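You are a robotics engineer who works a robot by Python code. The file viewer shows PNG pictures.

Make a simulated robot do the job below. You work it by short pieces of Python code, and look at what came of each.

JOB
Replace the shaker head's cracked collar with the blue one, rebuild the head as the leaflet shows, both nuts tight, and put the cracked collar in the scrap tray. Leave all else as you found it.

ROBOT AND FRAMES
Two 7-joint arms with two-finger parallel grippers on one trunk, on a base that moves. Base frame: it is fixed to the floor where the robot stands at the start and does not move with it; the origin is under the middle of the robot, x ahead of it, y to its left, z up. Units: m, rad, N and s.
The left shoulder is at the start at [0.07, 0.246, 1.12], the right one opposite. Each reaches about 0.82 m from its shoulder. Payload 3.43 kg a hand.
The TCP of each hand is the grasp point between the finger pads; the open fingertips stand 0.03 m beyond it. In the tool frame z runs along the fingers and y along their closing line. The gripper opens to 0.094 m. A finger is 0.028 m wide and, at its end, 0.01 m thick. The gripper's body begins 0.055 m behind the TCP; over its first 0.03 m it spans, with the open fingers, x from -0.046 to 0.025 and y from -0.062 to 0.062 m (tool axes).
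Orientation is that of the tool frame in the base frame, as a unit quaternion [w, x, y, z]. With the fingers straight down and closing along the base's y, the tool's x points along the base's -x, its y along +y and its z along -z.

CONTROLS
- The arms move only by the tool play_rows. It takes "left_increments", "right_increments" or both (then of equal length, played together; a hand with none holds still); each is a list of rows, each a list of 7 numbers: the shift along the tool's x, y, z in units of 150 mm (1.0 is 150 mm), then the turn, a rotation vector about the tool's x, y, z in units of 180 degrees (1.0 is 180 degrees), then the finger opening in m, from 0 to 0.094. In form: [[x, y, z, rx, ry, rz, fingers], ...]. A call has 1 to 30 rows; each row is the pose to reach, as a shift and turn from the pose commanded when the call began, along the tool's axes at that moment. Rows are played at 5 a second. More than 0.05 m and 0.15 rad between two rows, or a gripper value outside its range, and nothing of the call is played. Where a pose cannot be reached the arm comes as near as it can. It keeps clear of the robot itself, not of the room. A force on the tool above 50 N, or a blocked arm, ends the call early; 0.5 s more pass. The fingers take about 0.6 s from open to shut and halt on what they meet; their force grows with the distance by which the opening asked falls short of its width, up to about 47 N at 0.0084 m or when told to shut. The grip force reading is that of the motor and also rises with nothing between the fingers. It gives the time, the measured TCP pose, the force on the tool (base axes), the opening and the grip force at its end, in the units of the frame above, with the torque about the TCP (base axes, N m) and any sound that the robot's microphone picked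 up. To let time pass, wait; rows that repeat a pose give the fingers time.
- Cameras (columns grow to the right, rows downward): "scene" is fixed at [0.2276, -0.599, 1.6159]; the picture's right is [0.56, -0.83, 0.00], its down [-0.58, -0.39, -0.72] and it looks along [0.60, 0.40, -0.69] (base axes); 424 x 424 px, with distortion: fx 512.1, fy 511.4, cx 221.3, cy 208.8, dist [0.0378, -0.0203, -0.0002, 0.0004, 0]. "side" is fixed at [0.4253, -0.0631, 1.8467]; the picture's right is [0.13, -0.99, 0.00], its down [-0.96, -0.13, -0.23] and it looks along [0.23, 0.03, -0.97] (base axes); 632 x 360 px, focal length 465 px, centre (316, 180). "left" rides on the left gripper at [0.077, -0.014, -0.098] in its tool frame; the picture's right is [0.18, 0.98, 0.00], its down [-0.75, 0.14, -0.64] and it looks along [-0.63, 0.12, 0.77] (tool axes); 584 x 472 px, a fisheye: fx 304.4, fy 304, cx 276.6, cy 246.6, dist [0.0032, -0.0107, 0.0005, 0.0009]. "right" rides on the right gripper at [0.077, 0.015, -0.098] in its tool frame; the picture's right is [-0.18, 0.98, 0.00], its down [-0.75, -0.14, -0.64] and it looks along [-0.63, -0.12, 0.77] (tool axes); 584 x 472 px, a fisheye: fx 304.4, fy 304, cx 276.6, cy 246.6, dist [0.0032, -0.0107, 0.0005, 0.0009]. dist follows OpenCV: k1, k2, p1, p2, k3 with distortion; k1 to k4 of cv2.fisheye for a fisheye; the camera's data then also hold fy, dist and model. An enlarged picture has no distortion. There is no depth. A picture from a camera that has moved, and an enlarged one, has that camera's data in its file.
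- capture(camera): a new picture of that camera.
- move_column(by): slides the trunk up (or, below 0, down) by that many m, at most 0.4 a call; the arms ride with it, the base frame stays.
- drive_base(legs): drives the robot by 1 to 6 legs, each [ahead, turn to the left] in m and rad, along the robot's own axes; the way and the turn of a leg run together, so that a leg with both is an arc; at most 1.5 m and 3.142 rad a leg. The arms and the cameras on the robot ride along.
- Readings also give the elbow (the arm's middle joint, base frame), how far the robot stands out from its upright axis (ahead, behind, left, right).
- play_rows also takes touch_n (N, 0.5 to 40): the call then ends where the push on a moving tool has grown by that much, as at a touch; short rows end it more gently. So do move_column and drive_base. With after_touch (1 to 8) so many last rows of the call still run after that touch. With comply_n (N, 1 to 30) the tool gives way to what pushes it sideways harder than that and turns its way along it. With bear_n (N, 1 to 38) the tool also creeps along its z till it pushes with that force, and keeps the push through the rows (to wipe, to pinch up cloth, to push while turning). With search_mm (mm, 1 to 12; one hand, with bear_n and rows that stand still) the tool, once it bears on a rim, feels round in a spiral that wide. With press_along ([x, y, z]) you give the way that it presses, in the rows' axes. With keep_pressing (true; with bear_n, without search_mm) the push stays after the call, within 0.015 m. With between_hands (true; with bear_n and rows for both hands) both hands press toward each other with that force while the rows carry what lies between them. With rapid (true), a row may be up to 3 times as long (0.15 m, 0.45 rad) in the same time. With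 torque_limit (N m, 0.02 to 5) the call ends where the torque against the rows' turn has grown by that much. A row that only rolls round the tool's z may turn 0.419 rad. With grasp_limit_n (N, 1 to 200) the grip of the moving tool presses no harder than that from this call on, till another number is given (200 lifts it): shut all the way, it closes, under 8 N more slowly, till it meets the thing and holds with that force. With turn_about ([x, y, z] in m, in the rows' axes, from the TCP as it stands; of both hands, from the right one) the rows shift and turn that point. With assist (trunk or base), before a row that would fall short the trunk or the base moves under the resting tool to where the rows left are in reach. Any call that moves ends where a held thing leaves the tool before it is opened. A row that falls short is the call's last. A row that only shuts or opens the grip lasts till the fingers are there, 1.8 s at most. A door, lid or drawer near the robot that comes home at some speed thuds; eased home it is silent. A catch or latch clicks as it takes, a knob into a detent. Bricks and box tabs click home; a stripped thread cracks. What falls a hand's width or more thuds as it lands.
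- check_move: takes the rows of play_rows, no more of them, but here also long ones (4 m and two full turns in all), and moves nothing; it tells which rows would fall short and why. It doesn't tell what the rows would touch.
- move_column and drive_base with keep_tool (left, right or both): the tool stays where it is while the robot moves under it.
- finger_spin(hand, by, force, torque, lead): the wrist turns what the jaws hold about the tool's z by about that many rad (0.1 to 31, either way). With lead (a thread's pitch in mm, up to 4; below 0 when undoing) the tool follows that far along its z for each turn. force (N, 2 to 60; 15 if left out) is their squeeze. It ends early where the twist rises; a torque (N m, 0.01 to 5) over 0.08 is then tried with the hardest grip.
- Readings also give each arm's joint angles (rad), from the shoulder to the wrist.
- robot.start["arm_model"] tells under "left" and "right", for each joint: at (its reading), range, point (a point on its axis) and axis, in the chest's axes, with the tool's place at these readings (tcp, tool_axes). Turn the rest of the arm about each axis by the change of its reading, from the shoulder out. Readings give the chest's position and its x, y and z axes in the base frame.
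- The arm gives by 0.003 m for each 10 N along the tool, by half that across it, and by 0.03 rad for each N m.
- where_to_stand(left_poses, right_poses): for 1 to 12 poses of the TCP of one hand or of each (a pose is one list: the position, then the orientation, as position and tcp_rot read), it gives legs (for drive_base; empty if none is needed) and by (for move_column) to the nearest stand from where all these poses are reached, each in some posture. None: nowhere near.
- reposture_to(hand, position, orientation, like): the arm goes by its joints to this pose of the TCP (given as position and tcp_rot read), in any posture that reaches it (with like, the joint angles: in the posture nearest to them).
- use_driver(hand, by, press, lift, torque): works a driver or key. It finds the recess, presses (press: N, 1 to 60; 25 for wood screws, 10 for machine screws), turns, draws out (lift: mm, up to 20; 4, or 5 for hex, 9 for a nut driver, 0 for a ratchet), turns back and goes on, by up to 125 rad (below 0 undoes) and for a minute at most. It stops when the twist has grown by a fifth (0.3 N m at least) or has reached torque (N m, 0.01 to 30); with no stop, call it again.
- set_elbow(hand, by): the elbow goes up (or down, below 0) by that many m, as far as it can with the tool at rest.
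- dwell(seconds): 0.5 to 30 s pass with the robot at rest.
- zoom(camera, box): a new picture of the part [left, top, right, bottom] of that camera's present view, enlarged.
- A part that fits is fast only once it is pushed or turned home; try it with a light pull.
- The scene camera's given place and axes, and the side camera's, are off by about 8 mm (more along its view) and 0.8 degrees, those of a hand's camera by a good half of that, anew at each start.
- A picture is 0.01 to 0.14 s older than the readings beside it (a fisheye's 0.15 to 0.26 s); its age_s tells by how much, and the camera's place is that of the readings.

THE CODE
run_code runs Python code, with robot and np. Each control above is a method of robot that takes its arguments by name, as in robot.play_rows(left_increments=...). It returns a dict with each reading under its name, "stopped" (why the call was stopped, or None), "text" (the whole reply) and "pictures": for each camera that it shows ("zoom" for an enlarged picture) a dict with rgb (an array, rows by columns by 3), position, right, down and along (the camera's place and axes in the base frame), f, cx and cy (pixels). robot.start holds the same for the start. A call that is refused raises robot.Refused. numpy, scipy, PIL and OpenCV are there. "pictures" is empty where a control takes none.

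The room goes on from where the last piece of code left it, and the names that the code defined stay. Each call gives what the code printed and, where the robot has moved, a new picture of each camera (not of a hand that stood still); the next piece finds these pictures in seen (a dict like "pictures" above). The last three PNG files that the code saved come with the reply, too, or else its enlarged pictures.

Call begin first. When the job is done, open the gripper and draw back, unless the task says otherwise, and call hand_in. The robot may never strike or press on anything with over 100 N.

Request:
begin()

```text
The code runs in /workdir/runs/start0.
time: 0.0
left_position: [0.5065, 0.1684, 1.0474]
left_tcp_rot: [0.001, 0.0, 1.0, 0.0]
left_ft_force: [0.1, -0.1, 0.0]
left_moment: [0.01, 0.03, 0.02]
left_finger_gap: 0.0938
left_grasp_force: 0.0
left_joint angles: [2.69, 0.175, 0.36, 1.691, 0.016, -1.29, 0.784]
left_elbow: [0.2201, 0.2842, 1.366]
right_position: [0.392, -0.1634, 1.0698]
right_tcp_rot: [0.0, 0.0, 1.0, 0.001]
right_ft_force: [-0.6, -0.9, -0.5]
right_moment: [-0.02, 0.0, 0.0]
right_finger_gap: 0.0941
right_grasp_force: 0.2
right_joint angles: [2.852, 0.586, 0.628, 2.114, -0.272, -1.445, 1.264]
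right_elbow: [0.1654, -0.3905, 1.3531]
trunk travel left (down, up): [-0.7, 0.14]
robot x, y, heading: [0.0003, -0.0009, -0.001]
stands out: [0.567, 0.272, 0.351, 0.468]
chest position: [-0.0001, -0.0014, 1.1199]
chest axes: [[1.0, 0.0, -0.0001], [0.0, 1.0, 0.0], [0.0001, 0.0, 1.0]]
at 0 s; pictures: scene, right, left, side
```

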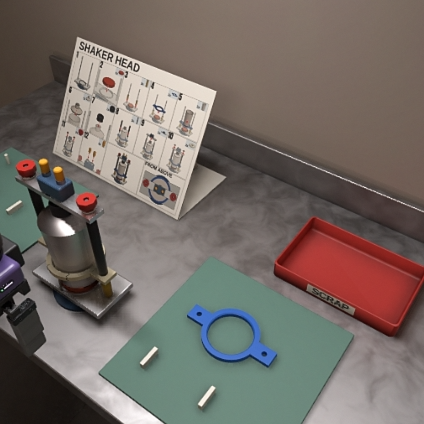

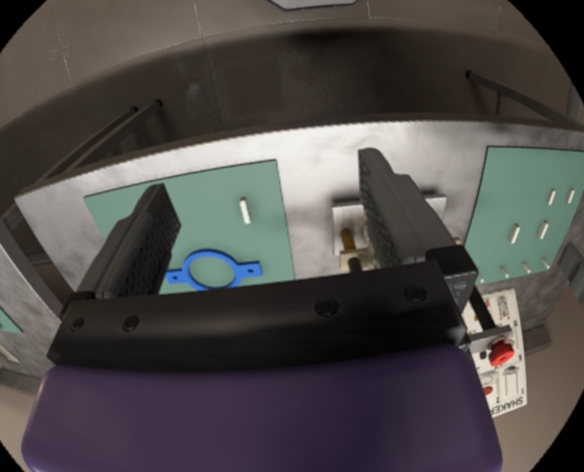

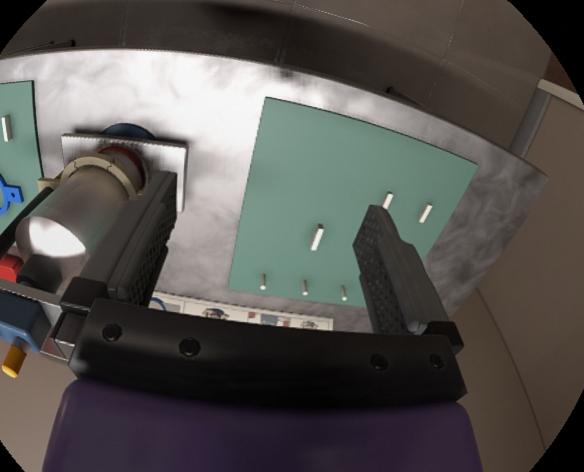

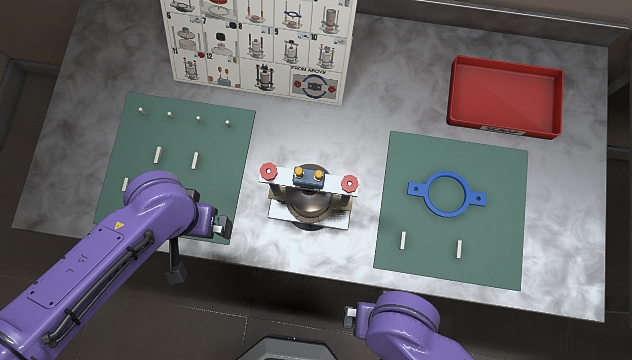

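```python
from PIL import Image
import cv2
def sv(name, rgb, s=1):
    im=Image.fromarray(np.asarray(rgb).astype(np.uint8))
    if s!=1: im=im.resize((int(im.width*s),int(im.height*s)),Image.LANCZOS)
    im.save(name)
r=robot.zoom(camera="scene",box=[45,30,225,220]); print(r['text']); p=r['pictures']['zoom']; print(p['rgb'].shape, {k:v for k,v in p.items() if k!='rgb'}); sv('a.png',p['rgb'])
r=robot.zoom(camera="scene",box=[0,150,170,320]); sv('b.png',r['pictures']['zoom']['rgb'])
r=robot.zoom(camera="side",box=[245,140,375,250]); sv('c.png',r['pictures']['zoom']['rgb'])
print(robot.start.keys()); print(robot.start['arm_model'])
```

```text
2.24 times; it has an f, cx and cy of its own
(424, 424, 3) {'position': array([ 0.2276, -0.599 ,  1.6159]), 'right': array([ 0.5588, -0.8293,  0.    ]), 'down': array([-0.5757, -0.3879, -0.7198]), 'along': array([ 0.597 ,  0.4022, -0.6941]), 'f': 1146.0, 'cx': 404.3, 'cy': 398.8, 'age_s': 0.056}
dict_keys(['stopped', 'text', 'time', 'left_position', 'left_tcp_rot', 'left_ft_force', 'left_moment', 'left_finger_gap', 'left_grasp_force', 'left_joint angles', 'left_elbow', 'right_position', 'right_tcp_rot', 'right_ft_force', 'right_moment', 'right_finger_gap', 'right_grasp_force', 'right_joint angles', 'right_elbow', 'trunk travel left (down, up)', 'robot x, y, heading', 'stands out', 'chest position', 'chest axes', 'pictures', 'arm_model'])
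{'left': {'at': [2.68973, 0.17383, 0.36006, 1.69175, 0.01606, -1.2898, 0.78365], 'range': [[-1.15192, 2.96706], [-0.40143, 2.56563], [-2.56563, 2.56563], [0.03491, 2.51327], [-2.86234, 2.86234], [-2.86234, 2.86234], [-3.00197, 3.00197]], 'point': [[0.0699, 0.1771, 0.0001], [0.0699, 0.2463, 0.0001], [0.1072, 0.2613, 0.077], [0.2201, 0.2861, 0.2461], [0.3226, 0.2508, 0.222], [0.5069, 0.1677, 0.1178], [0.5069, 0.1677, 0.0628]], 'axis': [[0.0, -1.0, 0.0], [-0.8997, 0.0, 0.4365], [-0.43, -0.173, -0.8861], [0.2464, 0.9217, -0.2995], [-0.8104, 0.3654, 0.458], [-0.6113, -0.6135, 0.5], [-0.0001, -0.0001, 1.0]], 'slides': [False, False, False, False, False, False, False], 'tcp': [0.5069, 0.1678, -0.0722], 'tool_axes': [[-1.0, 0.0, -0.0001], [0.0, 1.0, 0.0001], [0.0001, 0.0001, -1.0]]}, 'right': {'at': [2.85257, 0.58678, 0.62867, 2.11324, -0.27279, -1.44583, 1.26292], 'range': [[-1.15192, 2.96706], [-0.40143, 2.56563], [-2.56563, 2.56563], [0.03491, 2.51327], [-2.86234, 2.86234], [-2.86234, 2.86234], [-3.00197, 3.00197]], 'point': [[0.0699, -0.177, 0.0001], [0.0699, -0.2462, 0.0001], [0.0905, -0.2943, 0.0694], [0.1643, -0.392, 0.2336], [0.2501, -0.3231, 0.2185], [0.3913, -0.1627, 0.1407], [0.3914, -0.1626, 0.0857]], 'axis': [[0.0, -1.0, 0.0], [0.9585, 0.0, -0.2849], [0.2373, -0.5536, 0.7982], [-0.4361, 0.6735, 0.5968], [0.6209, 0.7052, -0.3422], [0.8262, -0.2606, -0.4995], [0.0012, 0.0011, -1.0]], 'slides': [False, False, False, False, False, False, False], 'tcp': [0.3915, -0.1625, -0.0493], 'tool_axes': [[-1.0, -0.0016, -0.0012], [-0.0016, 1.0, 0.0011], [0.0012, 0.0011, -1.0]]}}
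at 0 s; pictures: a.png, b.png, c.png
```

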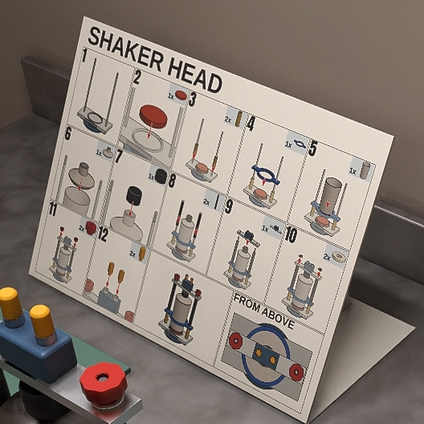

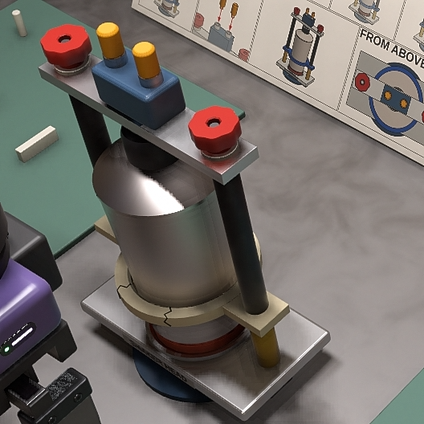

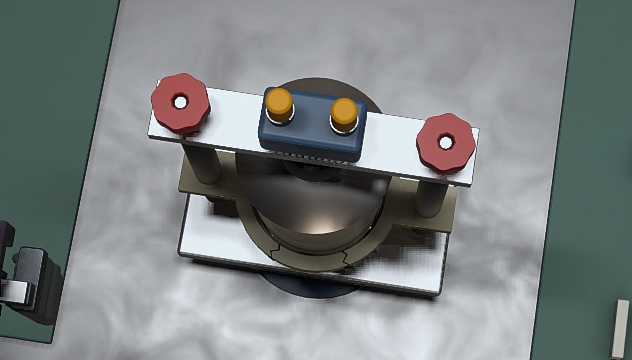

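```python
def zm(cam,box,name,s=1):
    r=robot.zoom(camera=cam,box=[int(b) for b in box]); p=r['pictures']['zoom']; sv(name,p['rgb'],s); return p
zm('scene',[55,45,135,125],'a.png',2)
zm('scene',[125,65,210,150],'b.png',2)
zm('scene',[50,95,135,180],'c.png',2)
```

```text
at 0 s; pictures: a.png, b.png, c.png
```

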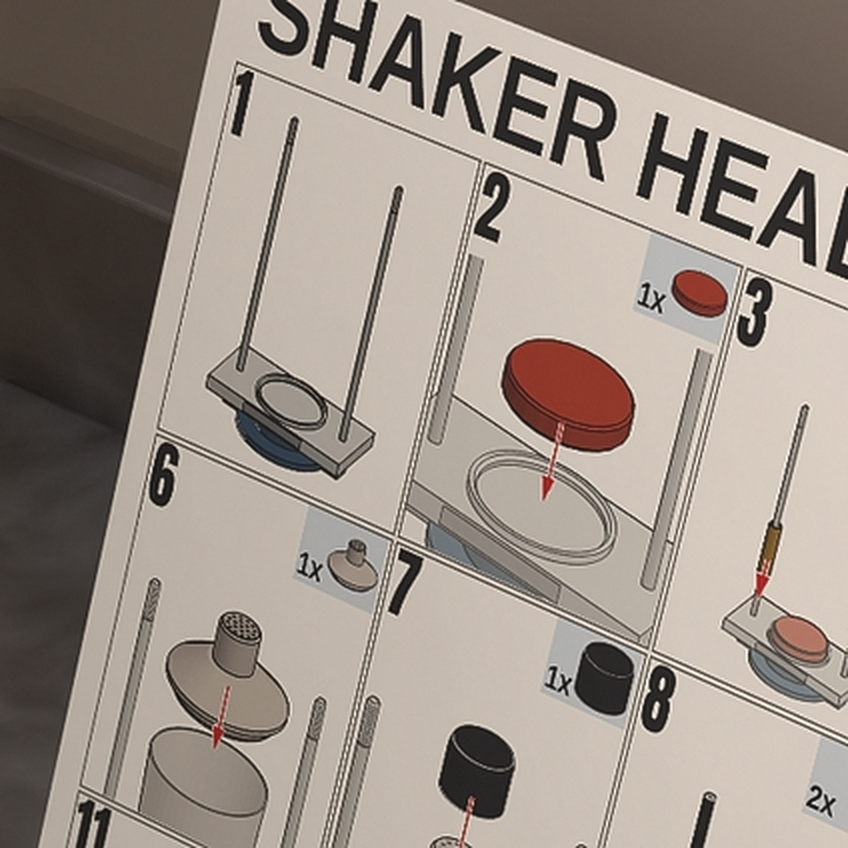

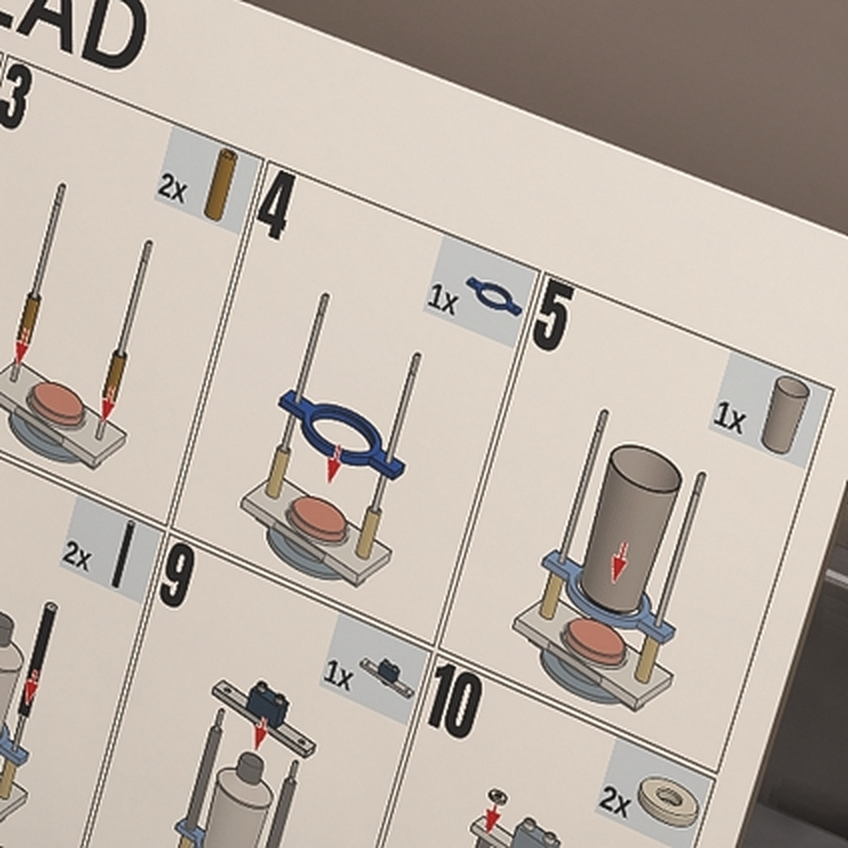

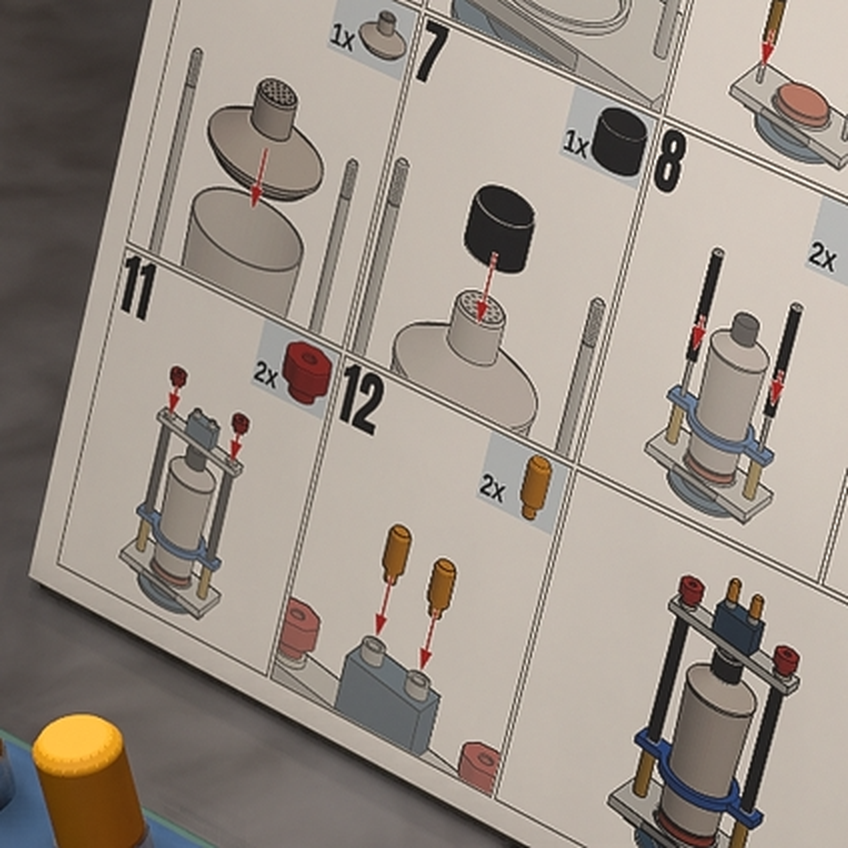

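```python
zm('scene',[105,115,205,215],'a.png',2)
zm('side',[160,0,260,100],'b.png',2)
zm('side',[250,0,360,105],'c.png',2)
```

```text
at 0 s; pictures: a.png, b.png, c.png
```

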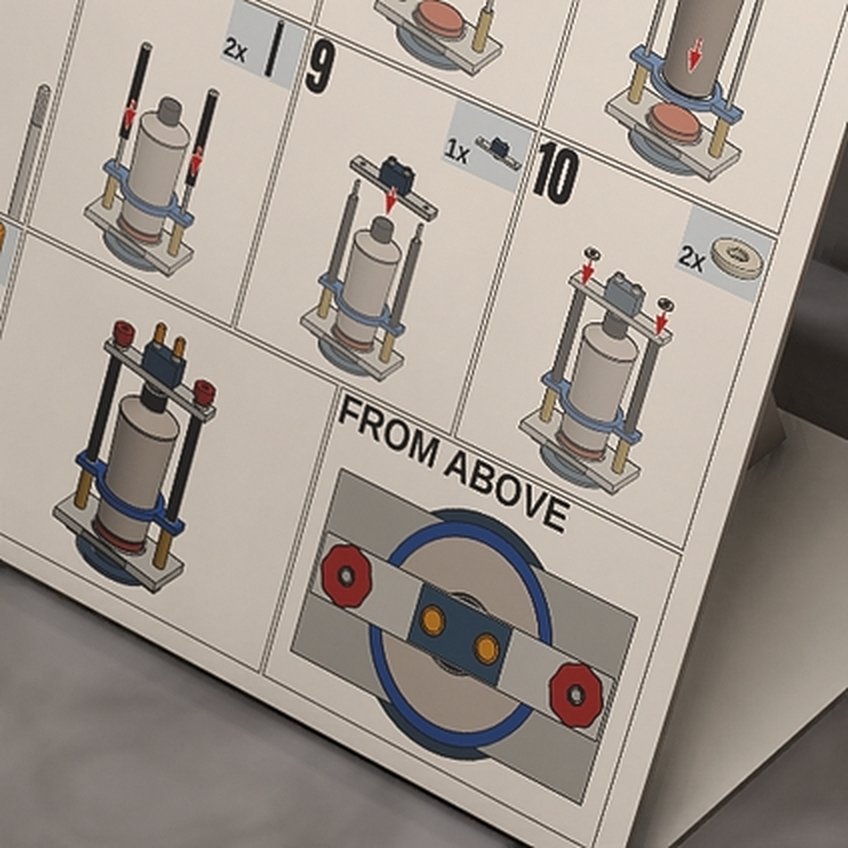

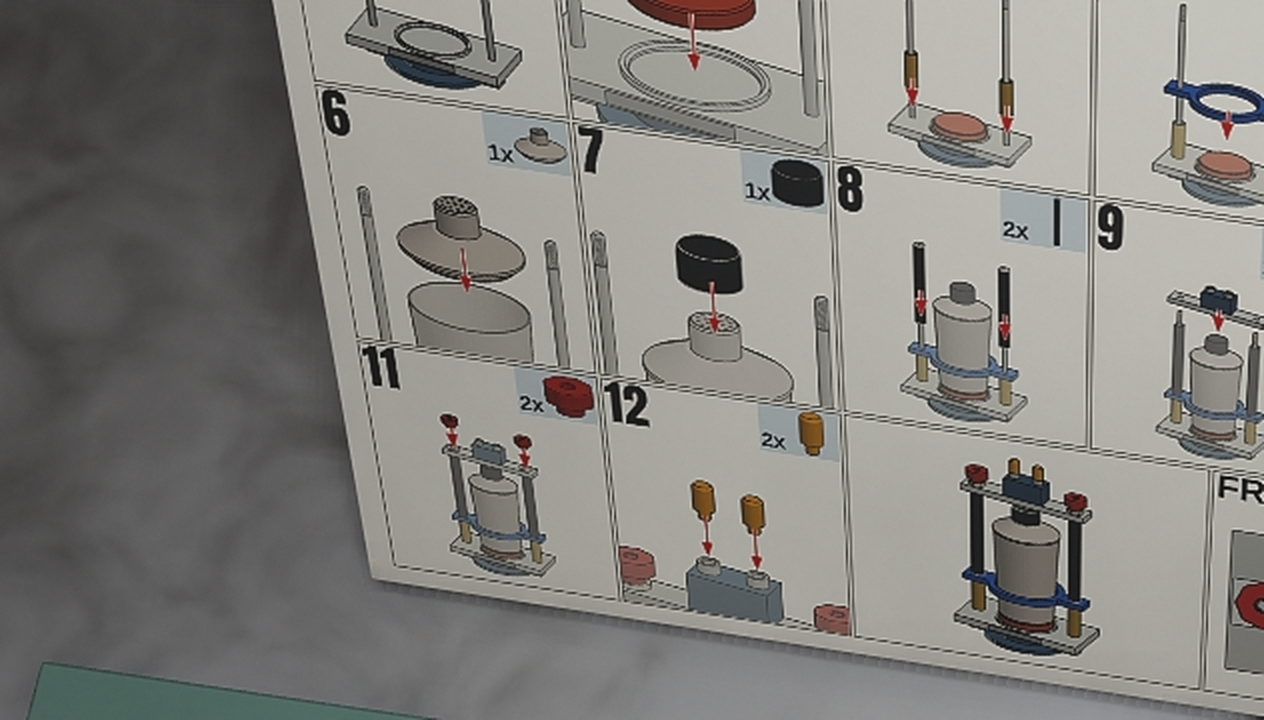

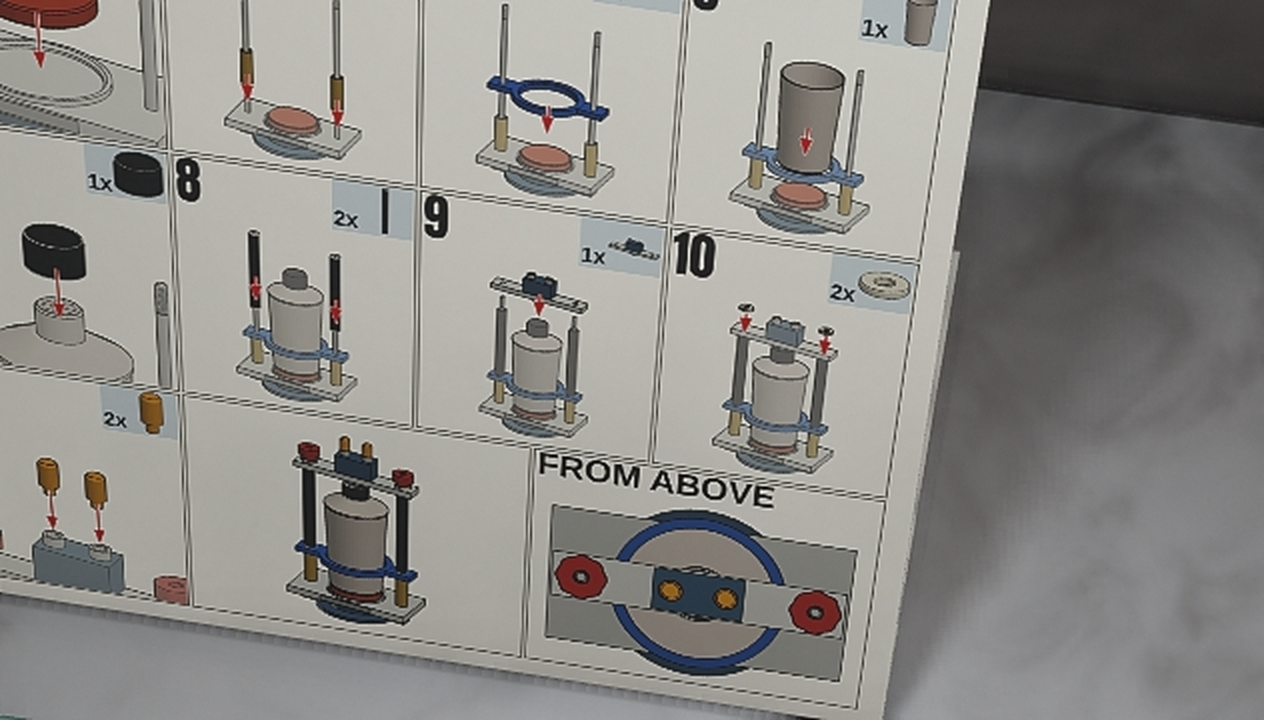

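```python
zm('side',[90,85,265,250],'a.png',2)
zm('side',[370,120,535,295],'b.png',2)
zm('scene',[130,280,290,424],'c.png',2)
```

```text
at 0 s; pictures: a.png, b.png, c.png
```

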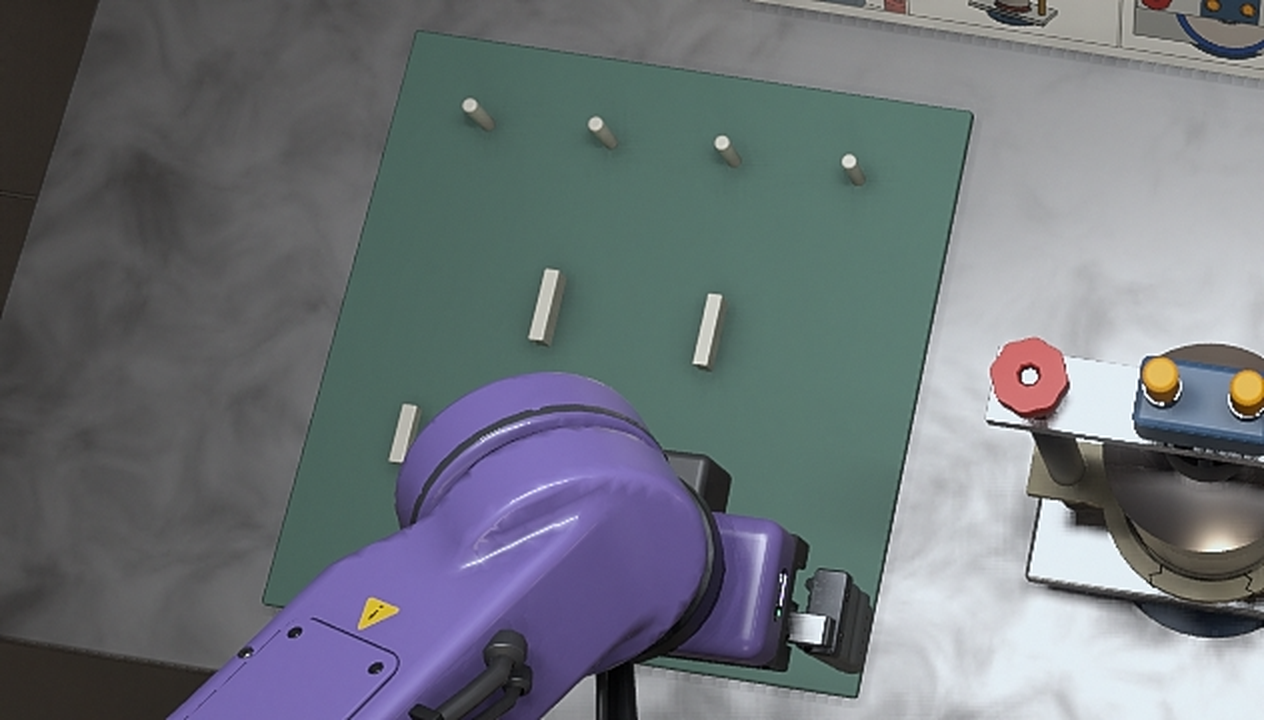

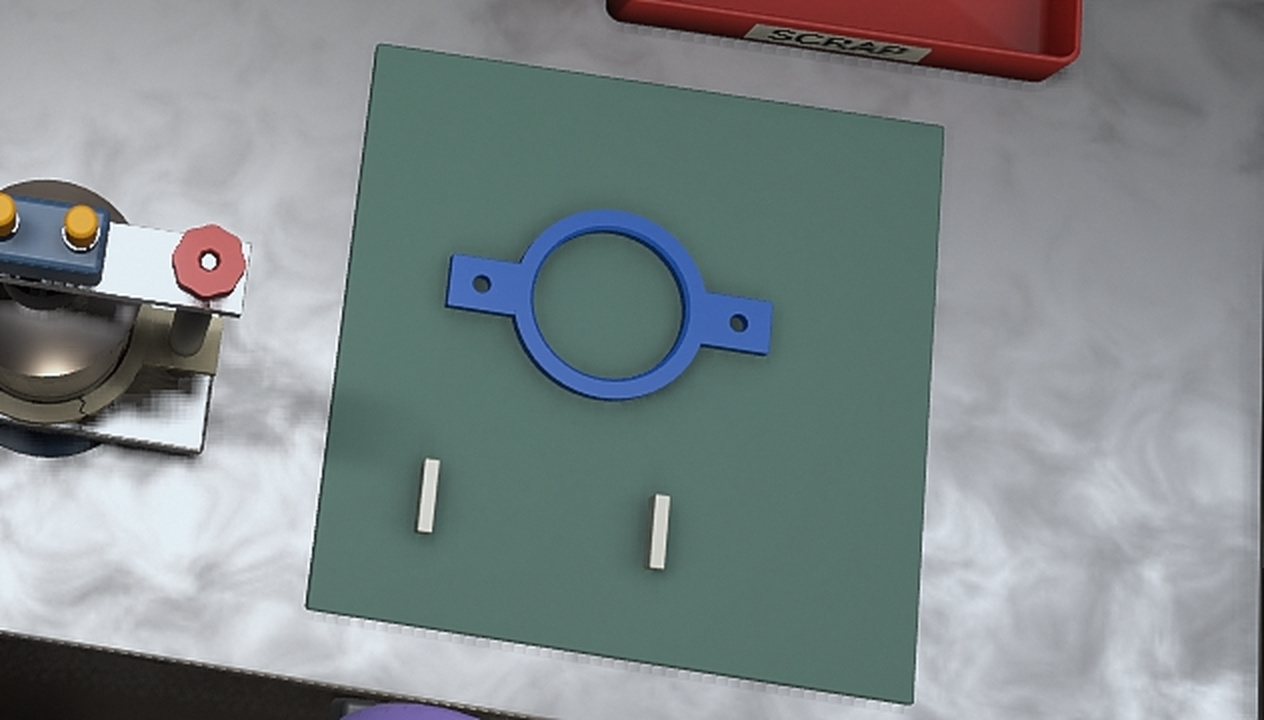

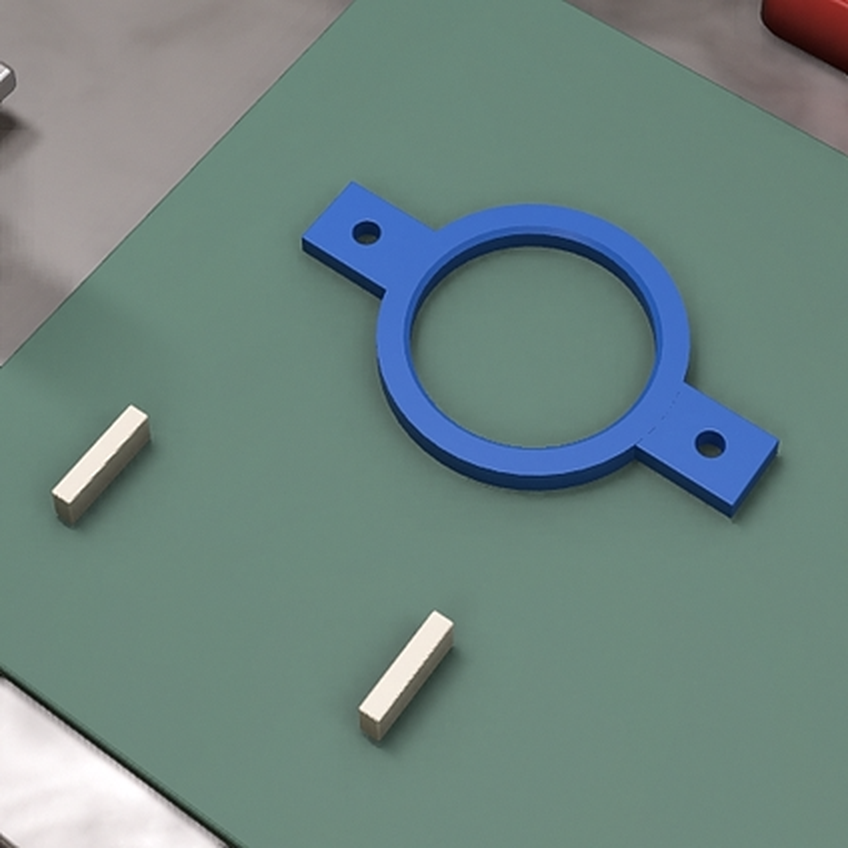

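```python
from scipy.spatial.transform import Rotation as Ro
from scipy.optimize import least_squares
np.set_printoptions(precision=4,suppress=True,linewidth=160)
for c,p in robot.start['pictures'].items(): print(c,{k:v for k,v in p.items() if k!='rgb'})
def ray(p,u,v):
    fx=p['f']; fy=p.get('fy',fx); K=np.array([[fx,0,p['cx']],[0,fy,p['cy']],[0,0,1.]])
    pt=np.array([[[u,v]]],float)
    if 'dist' in p and p['dist'] is not None:
        if 'fish' in str(p.get('model','')):
            x,y=cv2.fisheye.undistortPoints(pt,K,np.array(p['dist'],float))[0,0]
        else: x,y=cv2.undistortPoints(pt,K,np.array(p['dist'],float))[0,0]
    else: x,y=(u-p['cx'])/fx,(v-p['cy'])/fy
    d=x*np.array(p['right'])+y*np.array(p['down'])+np.array(p['along'])
    return np.array(p['position']),d/np.linalg.norm(d)
def tri(rays):
    A=np.zeros((3,3));b=np.zeros(3)
    for o,d in rays:
        M=np.eye(3)-np.outer(d,d);A+=M;b+=M@o
    X=np.linalg.solve(A,b)
    return X,[round(float(np.linalg.norm(np.cross(X-o,d))),4) for o,d in rays]
def onz(r,z):
    o,d=r; return o+d*(z-o[2])/d[2]
pb=zm('scene',[0,150,170,320],'a.png',2); pc=zm('side',[245,140,375,250],'b.png',2)
print(pb['rgb'].shape,pc['rgb'].shape)
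for n,a,b in [('nutL',(64,40),(180,102)),('nutR',(213,123),(446,142)),('pinL',(107,29),(279,101)),('pinR',(145,49),(344,110)),('plateFR',(246,411),(441,293)),('plateFL',(82,303),(179,254))]:
    print(n,tri([ray(pb,*a),ray(pc,*b)]))
```

```text
scene {'position': array([ 0.2276, -0.599 ,  1.6159]), 'right': array([ 0.5588, -0.8293,  0.    ]), 'down': array([-0.5757, -0.3879, -0.7198]), 'along': array([ 0.597 ,  0.4022, -0.6941]), 'f': 512.1, 'cx': 221.3, 'cy': 208.8, 'fy': 511.4, 'dist': array([ 0.0378, -0.0203, -0.0002,  0.0004,  0.    ]), 'model': 'radial', 'age_s': 0.056}
right {'position': array([ 0.3155, -0.1485,  1.1691]), 'right': array([0.1837, 0.983 , 0.0015]), 'down': array([ 0.7526, -0.1417,  0.643 ]), 'along': array([ 0.6322, -0.1171, -0.7658]), 'f': 304.4, 'cx': 276.6, 'cy': 246.6, 'fy': 304.0, 'dist': array([ 0.0032, -0.0107,  0.0005,  0.0009]), 'model': 'fisheye', 'age_s': 0.198}
left {'position': array([0.4301, 0.1532, 1.1457]), 'right': array([-0.1846,  0.9828,  0.0019]), 'down': array([0.7528, 0.1402, 0.6431]), 'along': array([ 0.6318,  0.1201, -0.7658]), 'f': 304.4, 'cx': 276.6, 'cy': 246.6, 'fy': 304.0, 'dist': array([ 0.0032, -0.0107,  0.0005,  0.0009]), 'model': 'fisheye', 'age_s': 0.186}
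side {'position': array([ 0.4253, -0.0631,  1.8467]), 'right': array([ 0.1289, -0.9917,  0.    ]), 'down': array([-0.9641, -0.1253, -0.2341]), 'along': array([ 0.2321,  0.0302, -0.9722]), 'f': 465.0, 'cx': 316.0, 'cy': 180.0, 'age_s': 0.059}
(424, 424, 3) (360, 632, 3)
nutL (array([0.6088, 0.0474, 1.0685]), [0.0077, 0.0077])
nutR (array([ 0.6059, -0.0942,  1.0675]), [0.0073, 0.0073])
pinL (array([ 0.6079, -0.007 ,  1.1027]), [0.0071, 0.0071])
pinR (array([ 0.6083, -0.0401,  1.1009]), [0.0067, 0.0067])
plateFR (array([ 0.5596, -0.1132,  0.8237]), [0.0081, 0.0081])
plateFL (array([0.5623, 0.066 , 0.8233]), [0.0089, 0.0089])
at 0 s; pictures: a.png, b.png
```

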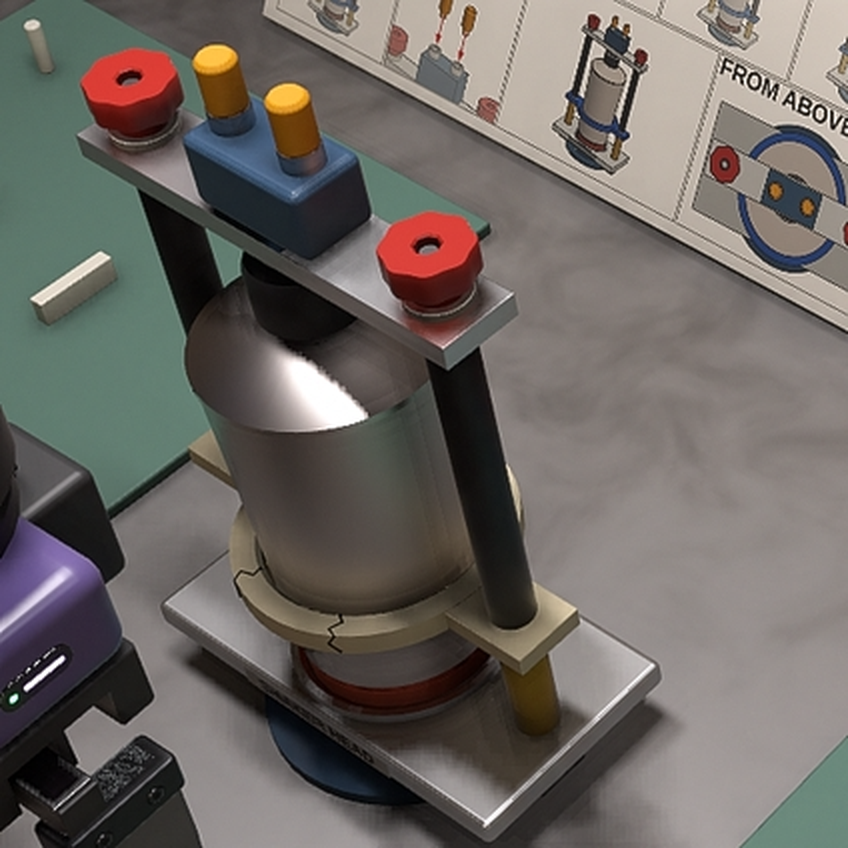

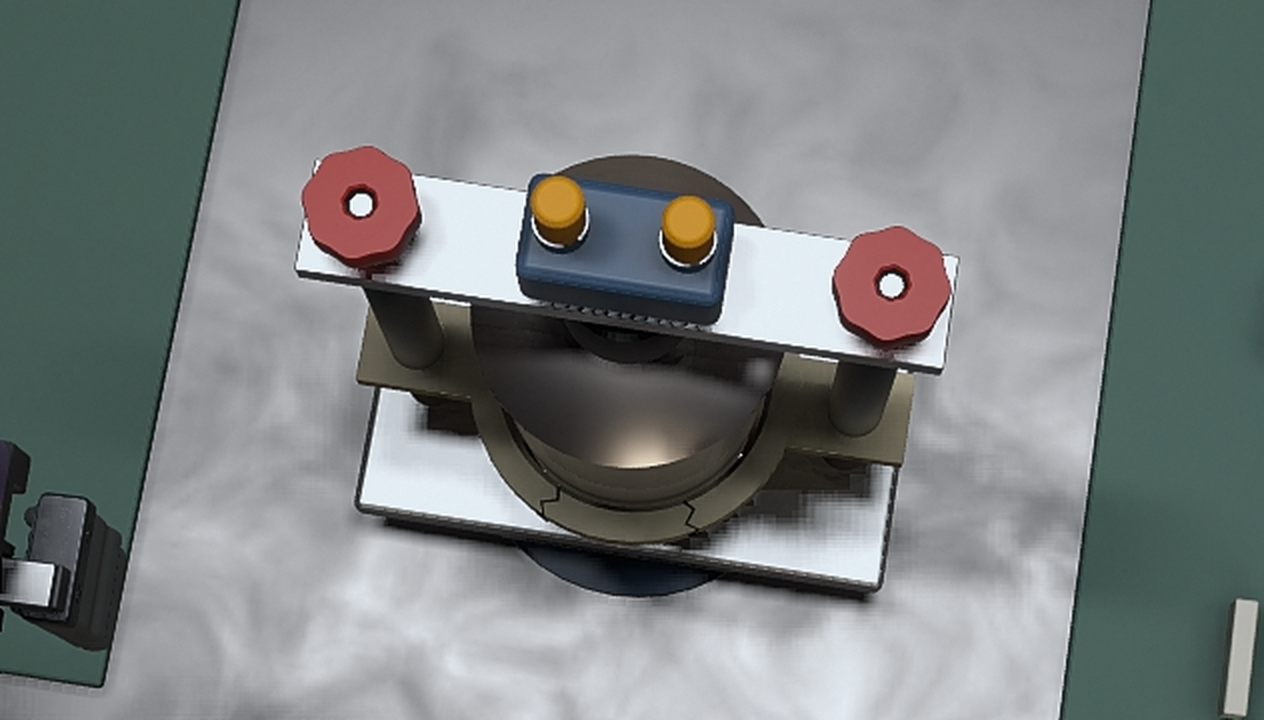

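```python
S=dict(robot.start)
GAP={'left':0.094,'right':0.094}
def upd(r):
    for k,v in r.items():
        if k not in('pictures',): S[k]=v
    return r
def q2R(q): return Ro.from_quat([q[1],q[2],q[3],q[0]])
def R2q(R): q=R.as_quat(); return [float(q[3]),float(q[0]),float(q[1]),float(q[2])]
def pose(h): return np.array(S[h+'_position'],float), q2R(S[h+'_tcp_rot'])
DOWN=q2R([0,0,1,0])
def Rd(yaw=0,pitch=0,roll=0):
    # yaw about base z (deg); pitch>0 tilts the fingers forward (toward +x before yaw)
    return Ro.from_euler('z',yaw,degrees=True)*Ro.from_euler('y',-pitch,degrees=True)*Ro.from_euler('x',roll,degrees=True)*DOWN
def mkrows(h,wps,step=0.03,rstep=0.12,hold=0):
    p0,R0=pose(h); rows=[]; pa,Ra=p0,R0; ga=GAP[h]
    for wp in wps:
        pb_,Rb,g=wp
        pb_=pa if pb_ is None else np.array(pb_,float); Rb=Ra if Rb is None else Rb; g=ga if g is None else g
        rv=(Ra.inv()*Rb).as_rotvec()
        n=max(1,int(np.ceil(np.linalg.norm(pb_-pa)/step-1e-6)),int(np.ceil(np.linalg.norm(rv)/rstep-1e-6)))
        for i in range(1,n+1):
            p=pa+(pb_-pa)*i/n; R=Ra*Ro.from_rotvec(rv*i/n)
            rows.append([*map(float,R0.inv().apply(p-p0)/0.15),*map(float,(R0.inv()*R).as_rotvec()/np.pi),float(g)])
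        pa,Ra,ga=pb_,Rb,g
    rows+= [list(rows[-1]) for _ in range(hold)]
    return rows,ga
def st(h,r=None):
    p,R=pose(h); e=(R*DOWN.inv()).as_euler('ZYX',degrees=True)
    print(f"[{h} t={S['time']:.1f}] p={p} ypr={np.round(e,2)} F={S[h+'_ft_force']} M={S[h+'_moment']} gap={S[h+'_finger_gap']} gf={S[h+'_grasp_force']} stop={S.get('stopped')}")
    if r is not None:
        for l in r['text'].split('\n'):
            k=l.split(':')[0]
            if not (k.startswith('left_') or k.startswith('right_') or k in('time','trunk travel left (down, up)','robot x, y, heading','stands out','chest position','chest axes')): print('   >',l)
def play(h,wps,step=0.03,rstep=0.12,hold=0,quiet=False,**kw):
    rows,g=mkrows(h,wps,step,rstep,hold)
    assert len(rows)<=30,len(rows)
    r=upd(robot.play_rows(**{h+'_increments':rows},**kw)); GAP[h]=g
    if not quiet or r['stopped']: st(h,r)
    return r
def go(h,p=None,R=None,g=None,step=0.03,rstep=0.12,**kw):
    return play(h,[(p,R,g)],step,rstep,**kw)
def rel(h,d,g=None,**kw):
    return go(h,pose(h)[0]+np.array(d,float),None,g,**kw)
def chk(h,wps):
    rows,g=mkrows(h,wps,step=0.1,rstep=0.4)
    r=robot.check_move(**{h+'_increments':rows}); print(r['text']); return r
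r=upd(robot.move_column(by=0.12)); print(r['text'])
```

```text
time: 2.2
left_position: [0.5079, 0.1672, 1.1668]
left_tcp_rot: [0.0, 0.0, 1.0, 0.0]
left_ft_force: [0.5, 0.2, 0.0]
left_moment: [-0.03, 0.02, 0.0]
left_finger_gap: 0.0938
left_grasp_force: 0.0
left_joint angles: [2.688, 0.176, 0.361, 1.691, 0.014, -1.29, 0.785]
left_elbow: [0.2204, 0.2881, 1.4848]
right_position: [0.3921, -0.1631, 1.1894]
right_tcp_rot: [0.0, 0.0, 1.0, 0.001]
right_ft_force: [0.2, 0.3, -0.2]
right_moment: [-0.02, 0.01, 0.01]
right_finger_gap: 0.0941
right_grasp_force: 0.1
right_joint angles: [2.852, 0.585, 0.627, 2.114, -0.274, -1.443, 1.26]
right_elbow: [0.1629, -0.3928, 1.4739]
trunk travel left (down, up): [-0.82, 0.02]
robot x, y, heading: [0.0003, -0.0009, -0.001]
stands out: [0.568, 0.272, 0.351, 0.468]
chest position: [0.0005, 0.0009, 1.2413]
chest axes: [[1.0, 0.0, -0.0003], [0.0, 1.0, 0.0], [0.0003, 0.0, 1.0]]
at 2 s; pictures: scene, right, left, side
```

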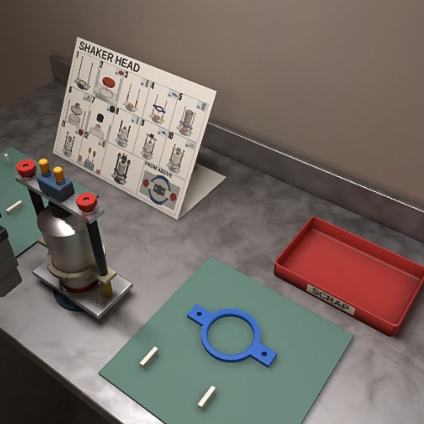

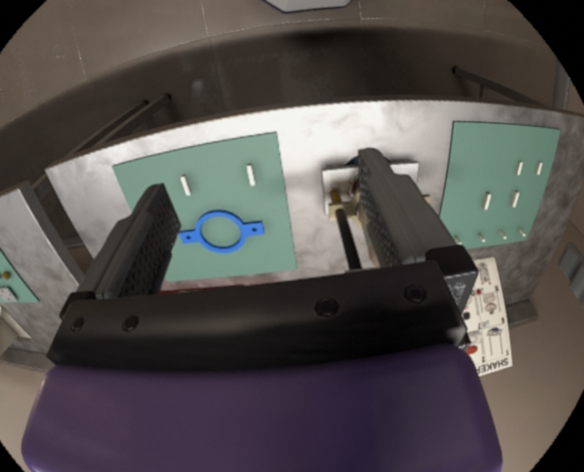

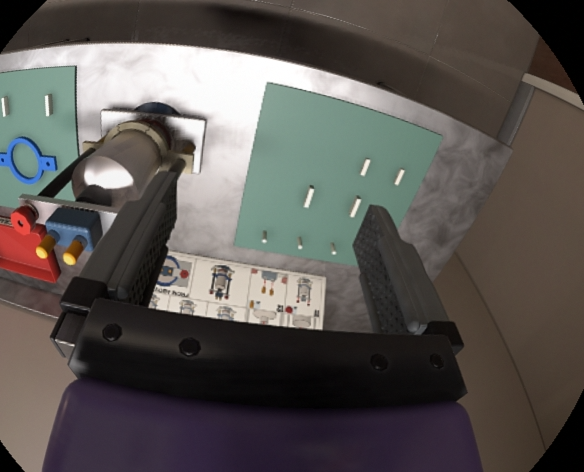

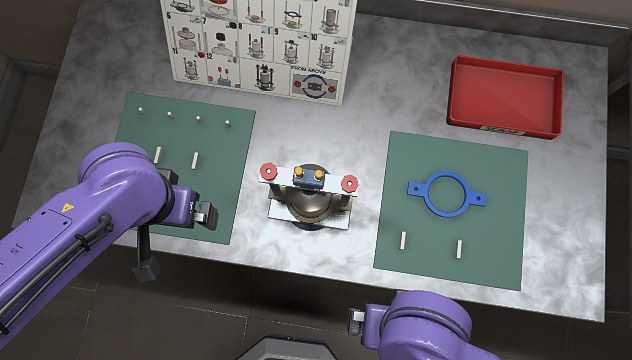

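```python
go('left',[0.56,0.08,1.22],Rd(0))
p=robot.capture(camera='left')['pictures']['left']
def proj(p,X):
    X=np.atleast_2d(np.array(X,float))-np.array(p['position'])
    c=np.stack([X@np.array(p['right']),X@np.array(p['down']),X@np.array(p['along'])],1)
    fx=p['f'];fy=p.get('fy',fx)
    if p.get('model')=='fisheye':
        r=np.hypot(c[:,0],c[:,1]); th=np.arctan2(r,c[:,2]); k=p['dist']
        td=th*(1+k[0]*th**2+k[1]*th**4+k[2]*th**6+k[3]*th**8); s=td/np.maximum(r,1e-12)
        x,y=c[:,0]*s,c[:,1]*s
    else:
        x,y=c[:,0]/c[:,2],c[:,1]/c[:,2]
        if p.get('model')=='radial':
            k1,k2,p1,p2,k3=p['dist']; r2=x*x+y*y; f=1+k1*r2+k2*r2**2+k3*r2**3
            x,y=x*f+2*p1*x*y+p2*(r2+2*x*x), y*f+p1*(r2+2*y*y)+2*p2*x*y
    return np.stack([fx*x+p['cx'],fy*y+p['cy']],1)
u=proj(p,[0.607,-0.023,1.07])[0]; print(u)
z=zm('left',[u[0]-90,u[1]-75,u[0]+90,u[1]+75],'a.png',2); print({k:v for k,v in z.items() if k!='rgb'},z['rgb'].shape); print({k:v for k,v in p.items() if k!='rgb'})
```

```text
[left t=3.5] p=[0.5604 0.0788 1.2214] ypr=[0. 0. 0.] F=[-1.0, -0.4, 0.7] M=[0.01, 0.0, 0.03] gap=0.0938 gf=0.1 stop=None
   > left joints allow a turn about the tool's z of: [5.061, -1.571]
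[156.7334 164.1819]
{'position': array([0.4794, 0.0661, 1.3201]), 'right': array([-0.1851,  0.9827,  0.0017]), 'down': array([0.7539, 0.1408, 0.6417]), 'along': array([ 0.6304,  0.1201, -0.7669]), 'f': 693.4, 'cx': 653.8, 'cy': 545.5, 'age_s': 0.178} (584, 584, 3)
{'position': array([0.4794, 0.0661, 1.3201]), 'right': array([-0.1851,  0.9827,  0.0017]), 'down': array([0.7539, 0.1408, 0.6417]), 'along': array([ 0.6304,  0.1201, -0.7669]), 'f': 304.4, 'cx': 276.6, 'cy': 246.6, 'fy': 304.0, 'dist': array([ 0.0032, -0.0107,  0.0005,  0.0009]), 'model': 'fisheye', 'age_s': 0.178}
at 4 s; pictures: scene, left, side, a.png
```

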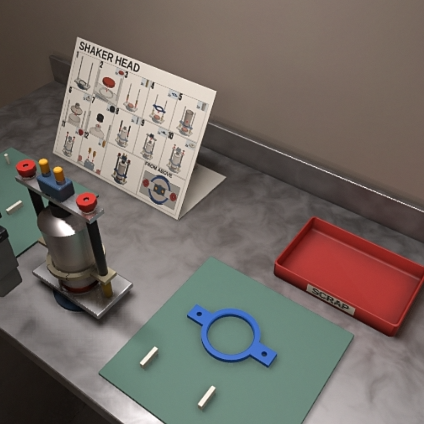

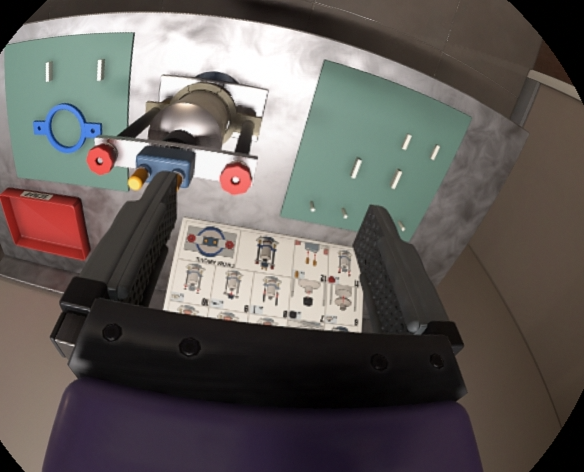

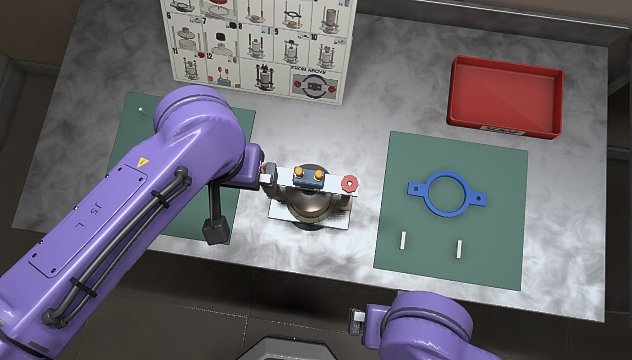

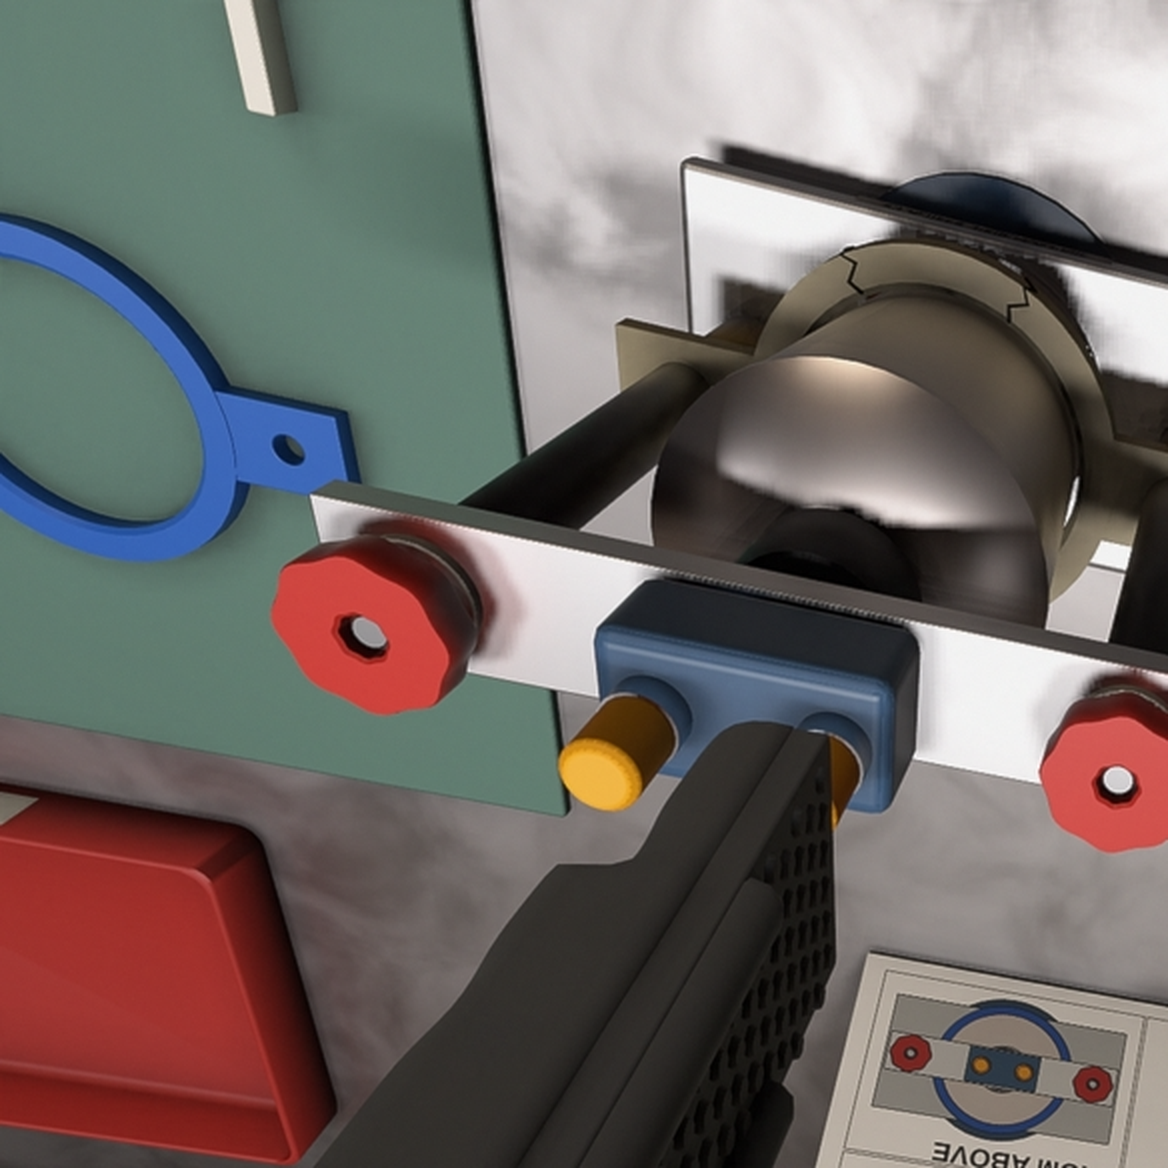

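```python
p1=zm('scene',[105,115,205,215],'t.png'); p2=zm('side',[250,0,360,105],'t.png')
LP=[]
for a,b in [((346,576),(581,577)),((576,695),(815,612)),((396,173),(539,286)),((124,333),(308,452))]:
    X,e=tri([ray(p1,a[0]/2,a[1]/2),ray(p2,b[0]/2,b[1]/2)]); LP.append(X); print(X,e)
LP=np.array(LP)
def zat(cam,X,rad,name=None,s=1,cap=None):
    # zoom on a ball of radius rad about X
    p=cap if cap is not None else robot.capture(camera=cam)['pictures'][cam]
    X=np.array(X,float); d=X-p['position']; d/=np.linalg.norm(d)
    if d@p['along']<0.45: return None
    a=np.cross(d,p['right']); a/=np.linalg.norm(a); b=np.cross(d,a)
    u=proj(p,[X+rad*a,X-rad*a,X+rad*b,X-rad*b]); H,W=p['rgb'].shape[:2]
    box=[max(0,u[:,0].min()),max(0,u[:,1].min()),min(W,u[:,0].max()),min(H,u[:,1].max())]
    if box[2]-box[0]<12 or box[3]-box[1]<12: return None
    try: z=robot.zoom(camera=cam,box=[int(round(b)) for b in box])['pictures']['zoom']
    except robot.Refused as e: print('zoom refused',e); return None
    z=dict(z); z['cam']=cam
    if name: sv(name,z['rgb'],s)
    return z
VIEWS=[]
TG={'leaf':([0.86,0.08,0.88],0.15),'head':([0.607,-0.023,1.07],0.09),'pegs':([0.745,0.26,0.81],0.12),'lrest':([0.62,0.31,0.8],0.1),'rmat':([0.6,-0.32,0.8],0.13)}
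def collect(cam):
    cap=robot.capture(camera=cam)['pictures'][cam]
    v={'cam':cam,'full':cap}
    for k,(X,rad) in TG.items(): v[k]=zat(cam,X,rad,cap=cap)
    VIEWS.append(v); return v
collect('left')
for P,R in [([0.58,0.14,1.2],Rd(-45,15)),([0.62,0.12,1.2],Rd(-90,0)),([0.6,0.16,1.22],Rd(0,25)),([0.6,0.12,1.2],Rd(45,10))]:
    go('left',P,R); collect('left')
def tile(ims,cols,w=400):
    ims=[cv2.resize(np.asarray(i),(w,int(w*i.shape[0]/i.shape[1])),interpolation=cv2.INTER_AREA if i.shape[1]>w else cv2.INTER_CUBIC) if i is not None else np.zeros((w,w,3),np.uint8) for i in ims]
    h=max(i.shape[0] for i in ims); rows=int(np.ceil(len(ims)/cols)); T=np.zeros((rows*h,cols*w,3),np.uint8)
    for k,i in enumerate(ims): T[(k//cols)*h:(k//cols)*h+i.shape[0],(k%cols)*w:(k%cols+1)*w]=i
    return T
import os; os.remove('t.png')
sv('a.png',tile([v[k]['rgb'] if v[k] is not None else None for v in VIEWS for k in TG],5,260))
```

```text
[0.8822 0.0446 0.836 ] [0.0088, 0.0088]
[ 0.8804 -0.0363  0.8348] [0.0087, 0.0087]
[0.9367 0.0615 0.931 ] [0.0078, 0.0078]
[0.9018 0.1383 0.8662] [0.0084, 0.0084]
[left t=5.6] p=[0.58   0.1411 1.1997] ypr=[-45.13 -15.12   0.18] F=[0.6, 0.0, -0.4] M=[-0.04, 0.0, 0.0] gap=0.0938 gf=0.1 stop=None
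   > left joints allow a turn about the tool's z of: [3.665, -3.491]
[left t=7.5] p=[0.6188 0.1206 1.1995] ypr=[-89.84  -0.32  -0.32] F=[0.1, 0.3, 0.0] M=[0.0, 0.0, 0.01] gap=0.0938 gf=0.0 stop=None
   > left joints allow a turn about the tool's z of: [3.316, -3.84]
[left t=10.8] p=[0.5993 0.1605 1.2211] ypr=[ -0.08 -25.18   0.37] F=[-0.3, 0.3, 0.0] M=[0.04, 0.01, 0.02] gap=0.0938 gf=0.0 stop=None
   > left joints allow a turn about the tool's z of: [4.363, -2.269]
[left t=12.8] p=[0.6012 0.1193 1.1986] ypr=[44.83 -9.72  0.09] F=[0.3, -0.5, 0.6] M=[0.01, 0.01, -0.01] gap=0.0938 gf=0.1 stop=None
   > left joints allow a turn about the tool's z of: [5.76, -0.698]
at 13 s; pictures: scene, left, side, a.png
```

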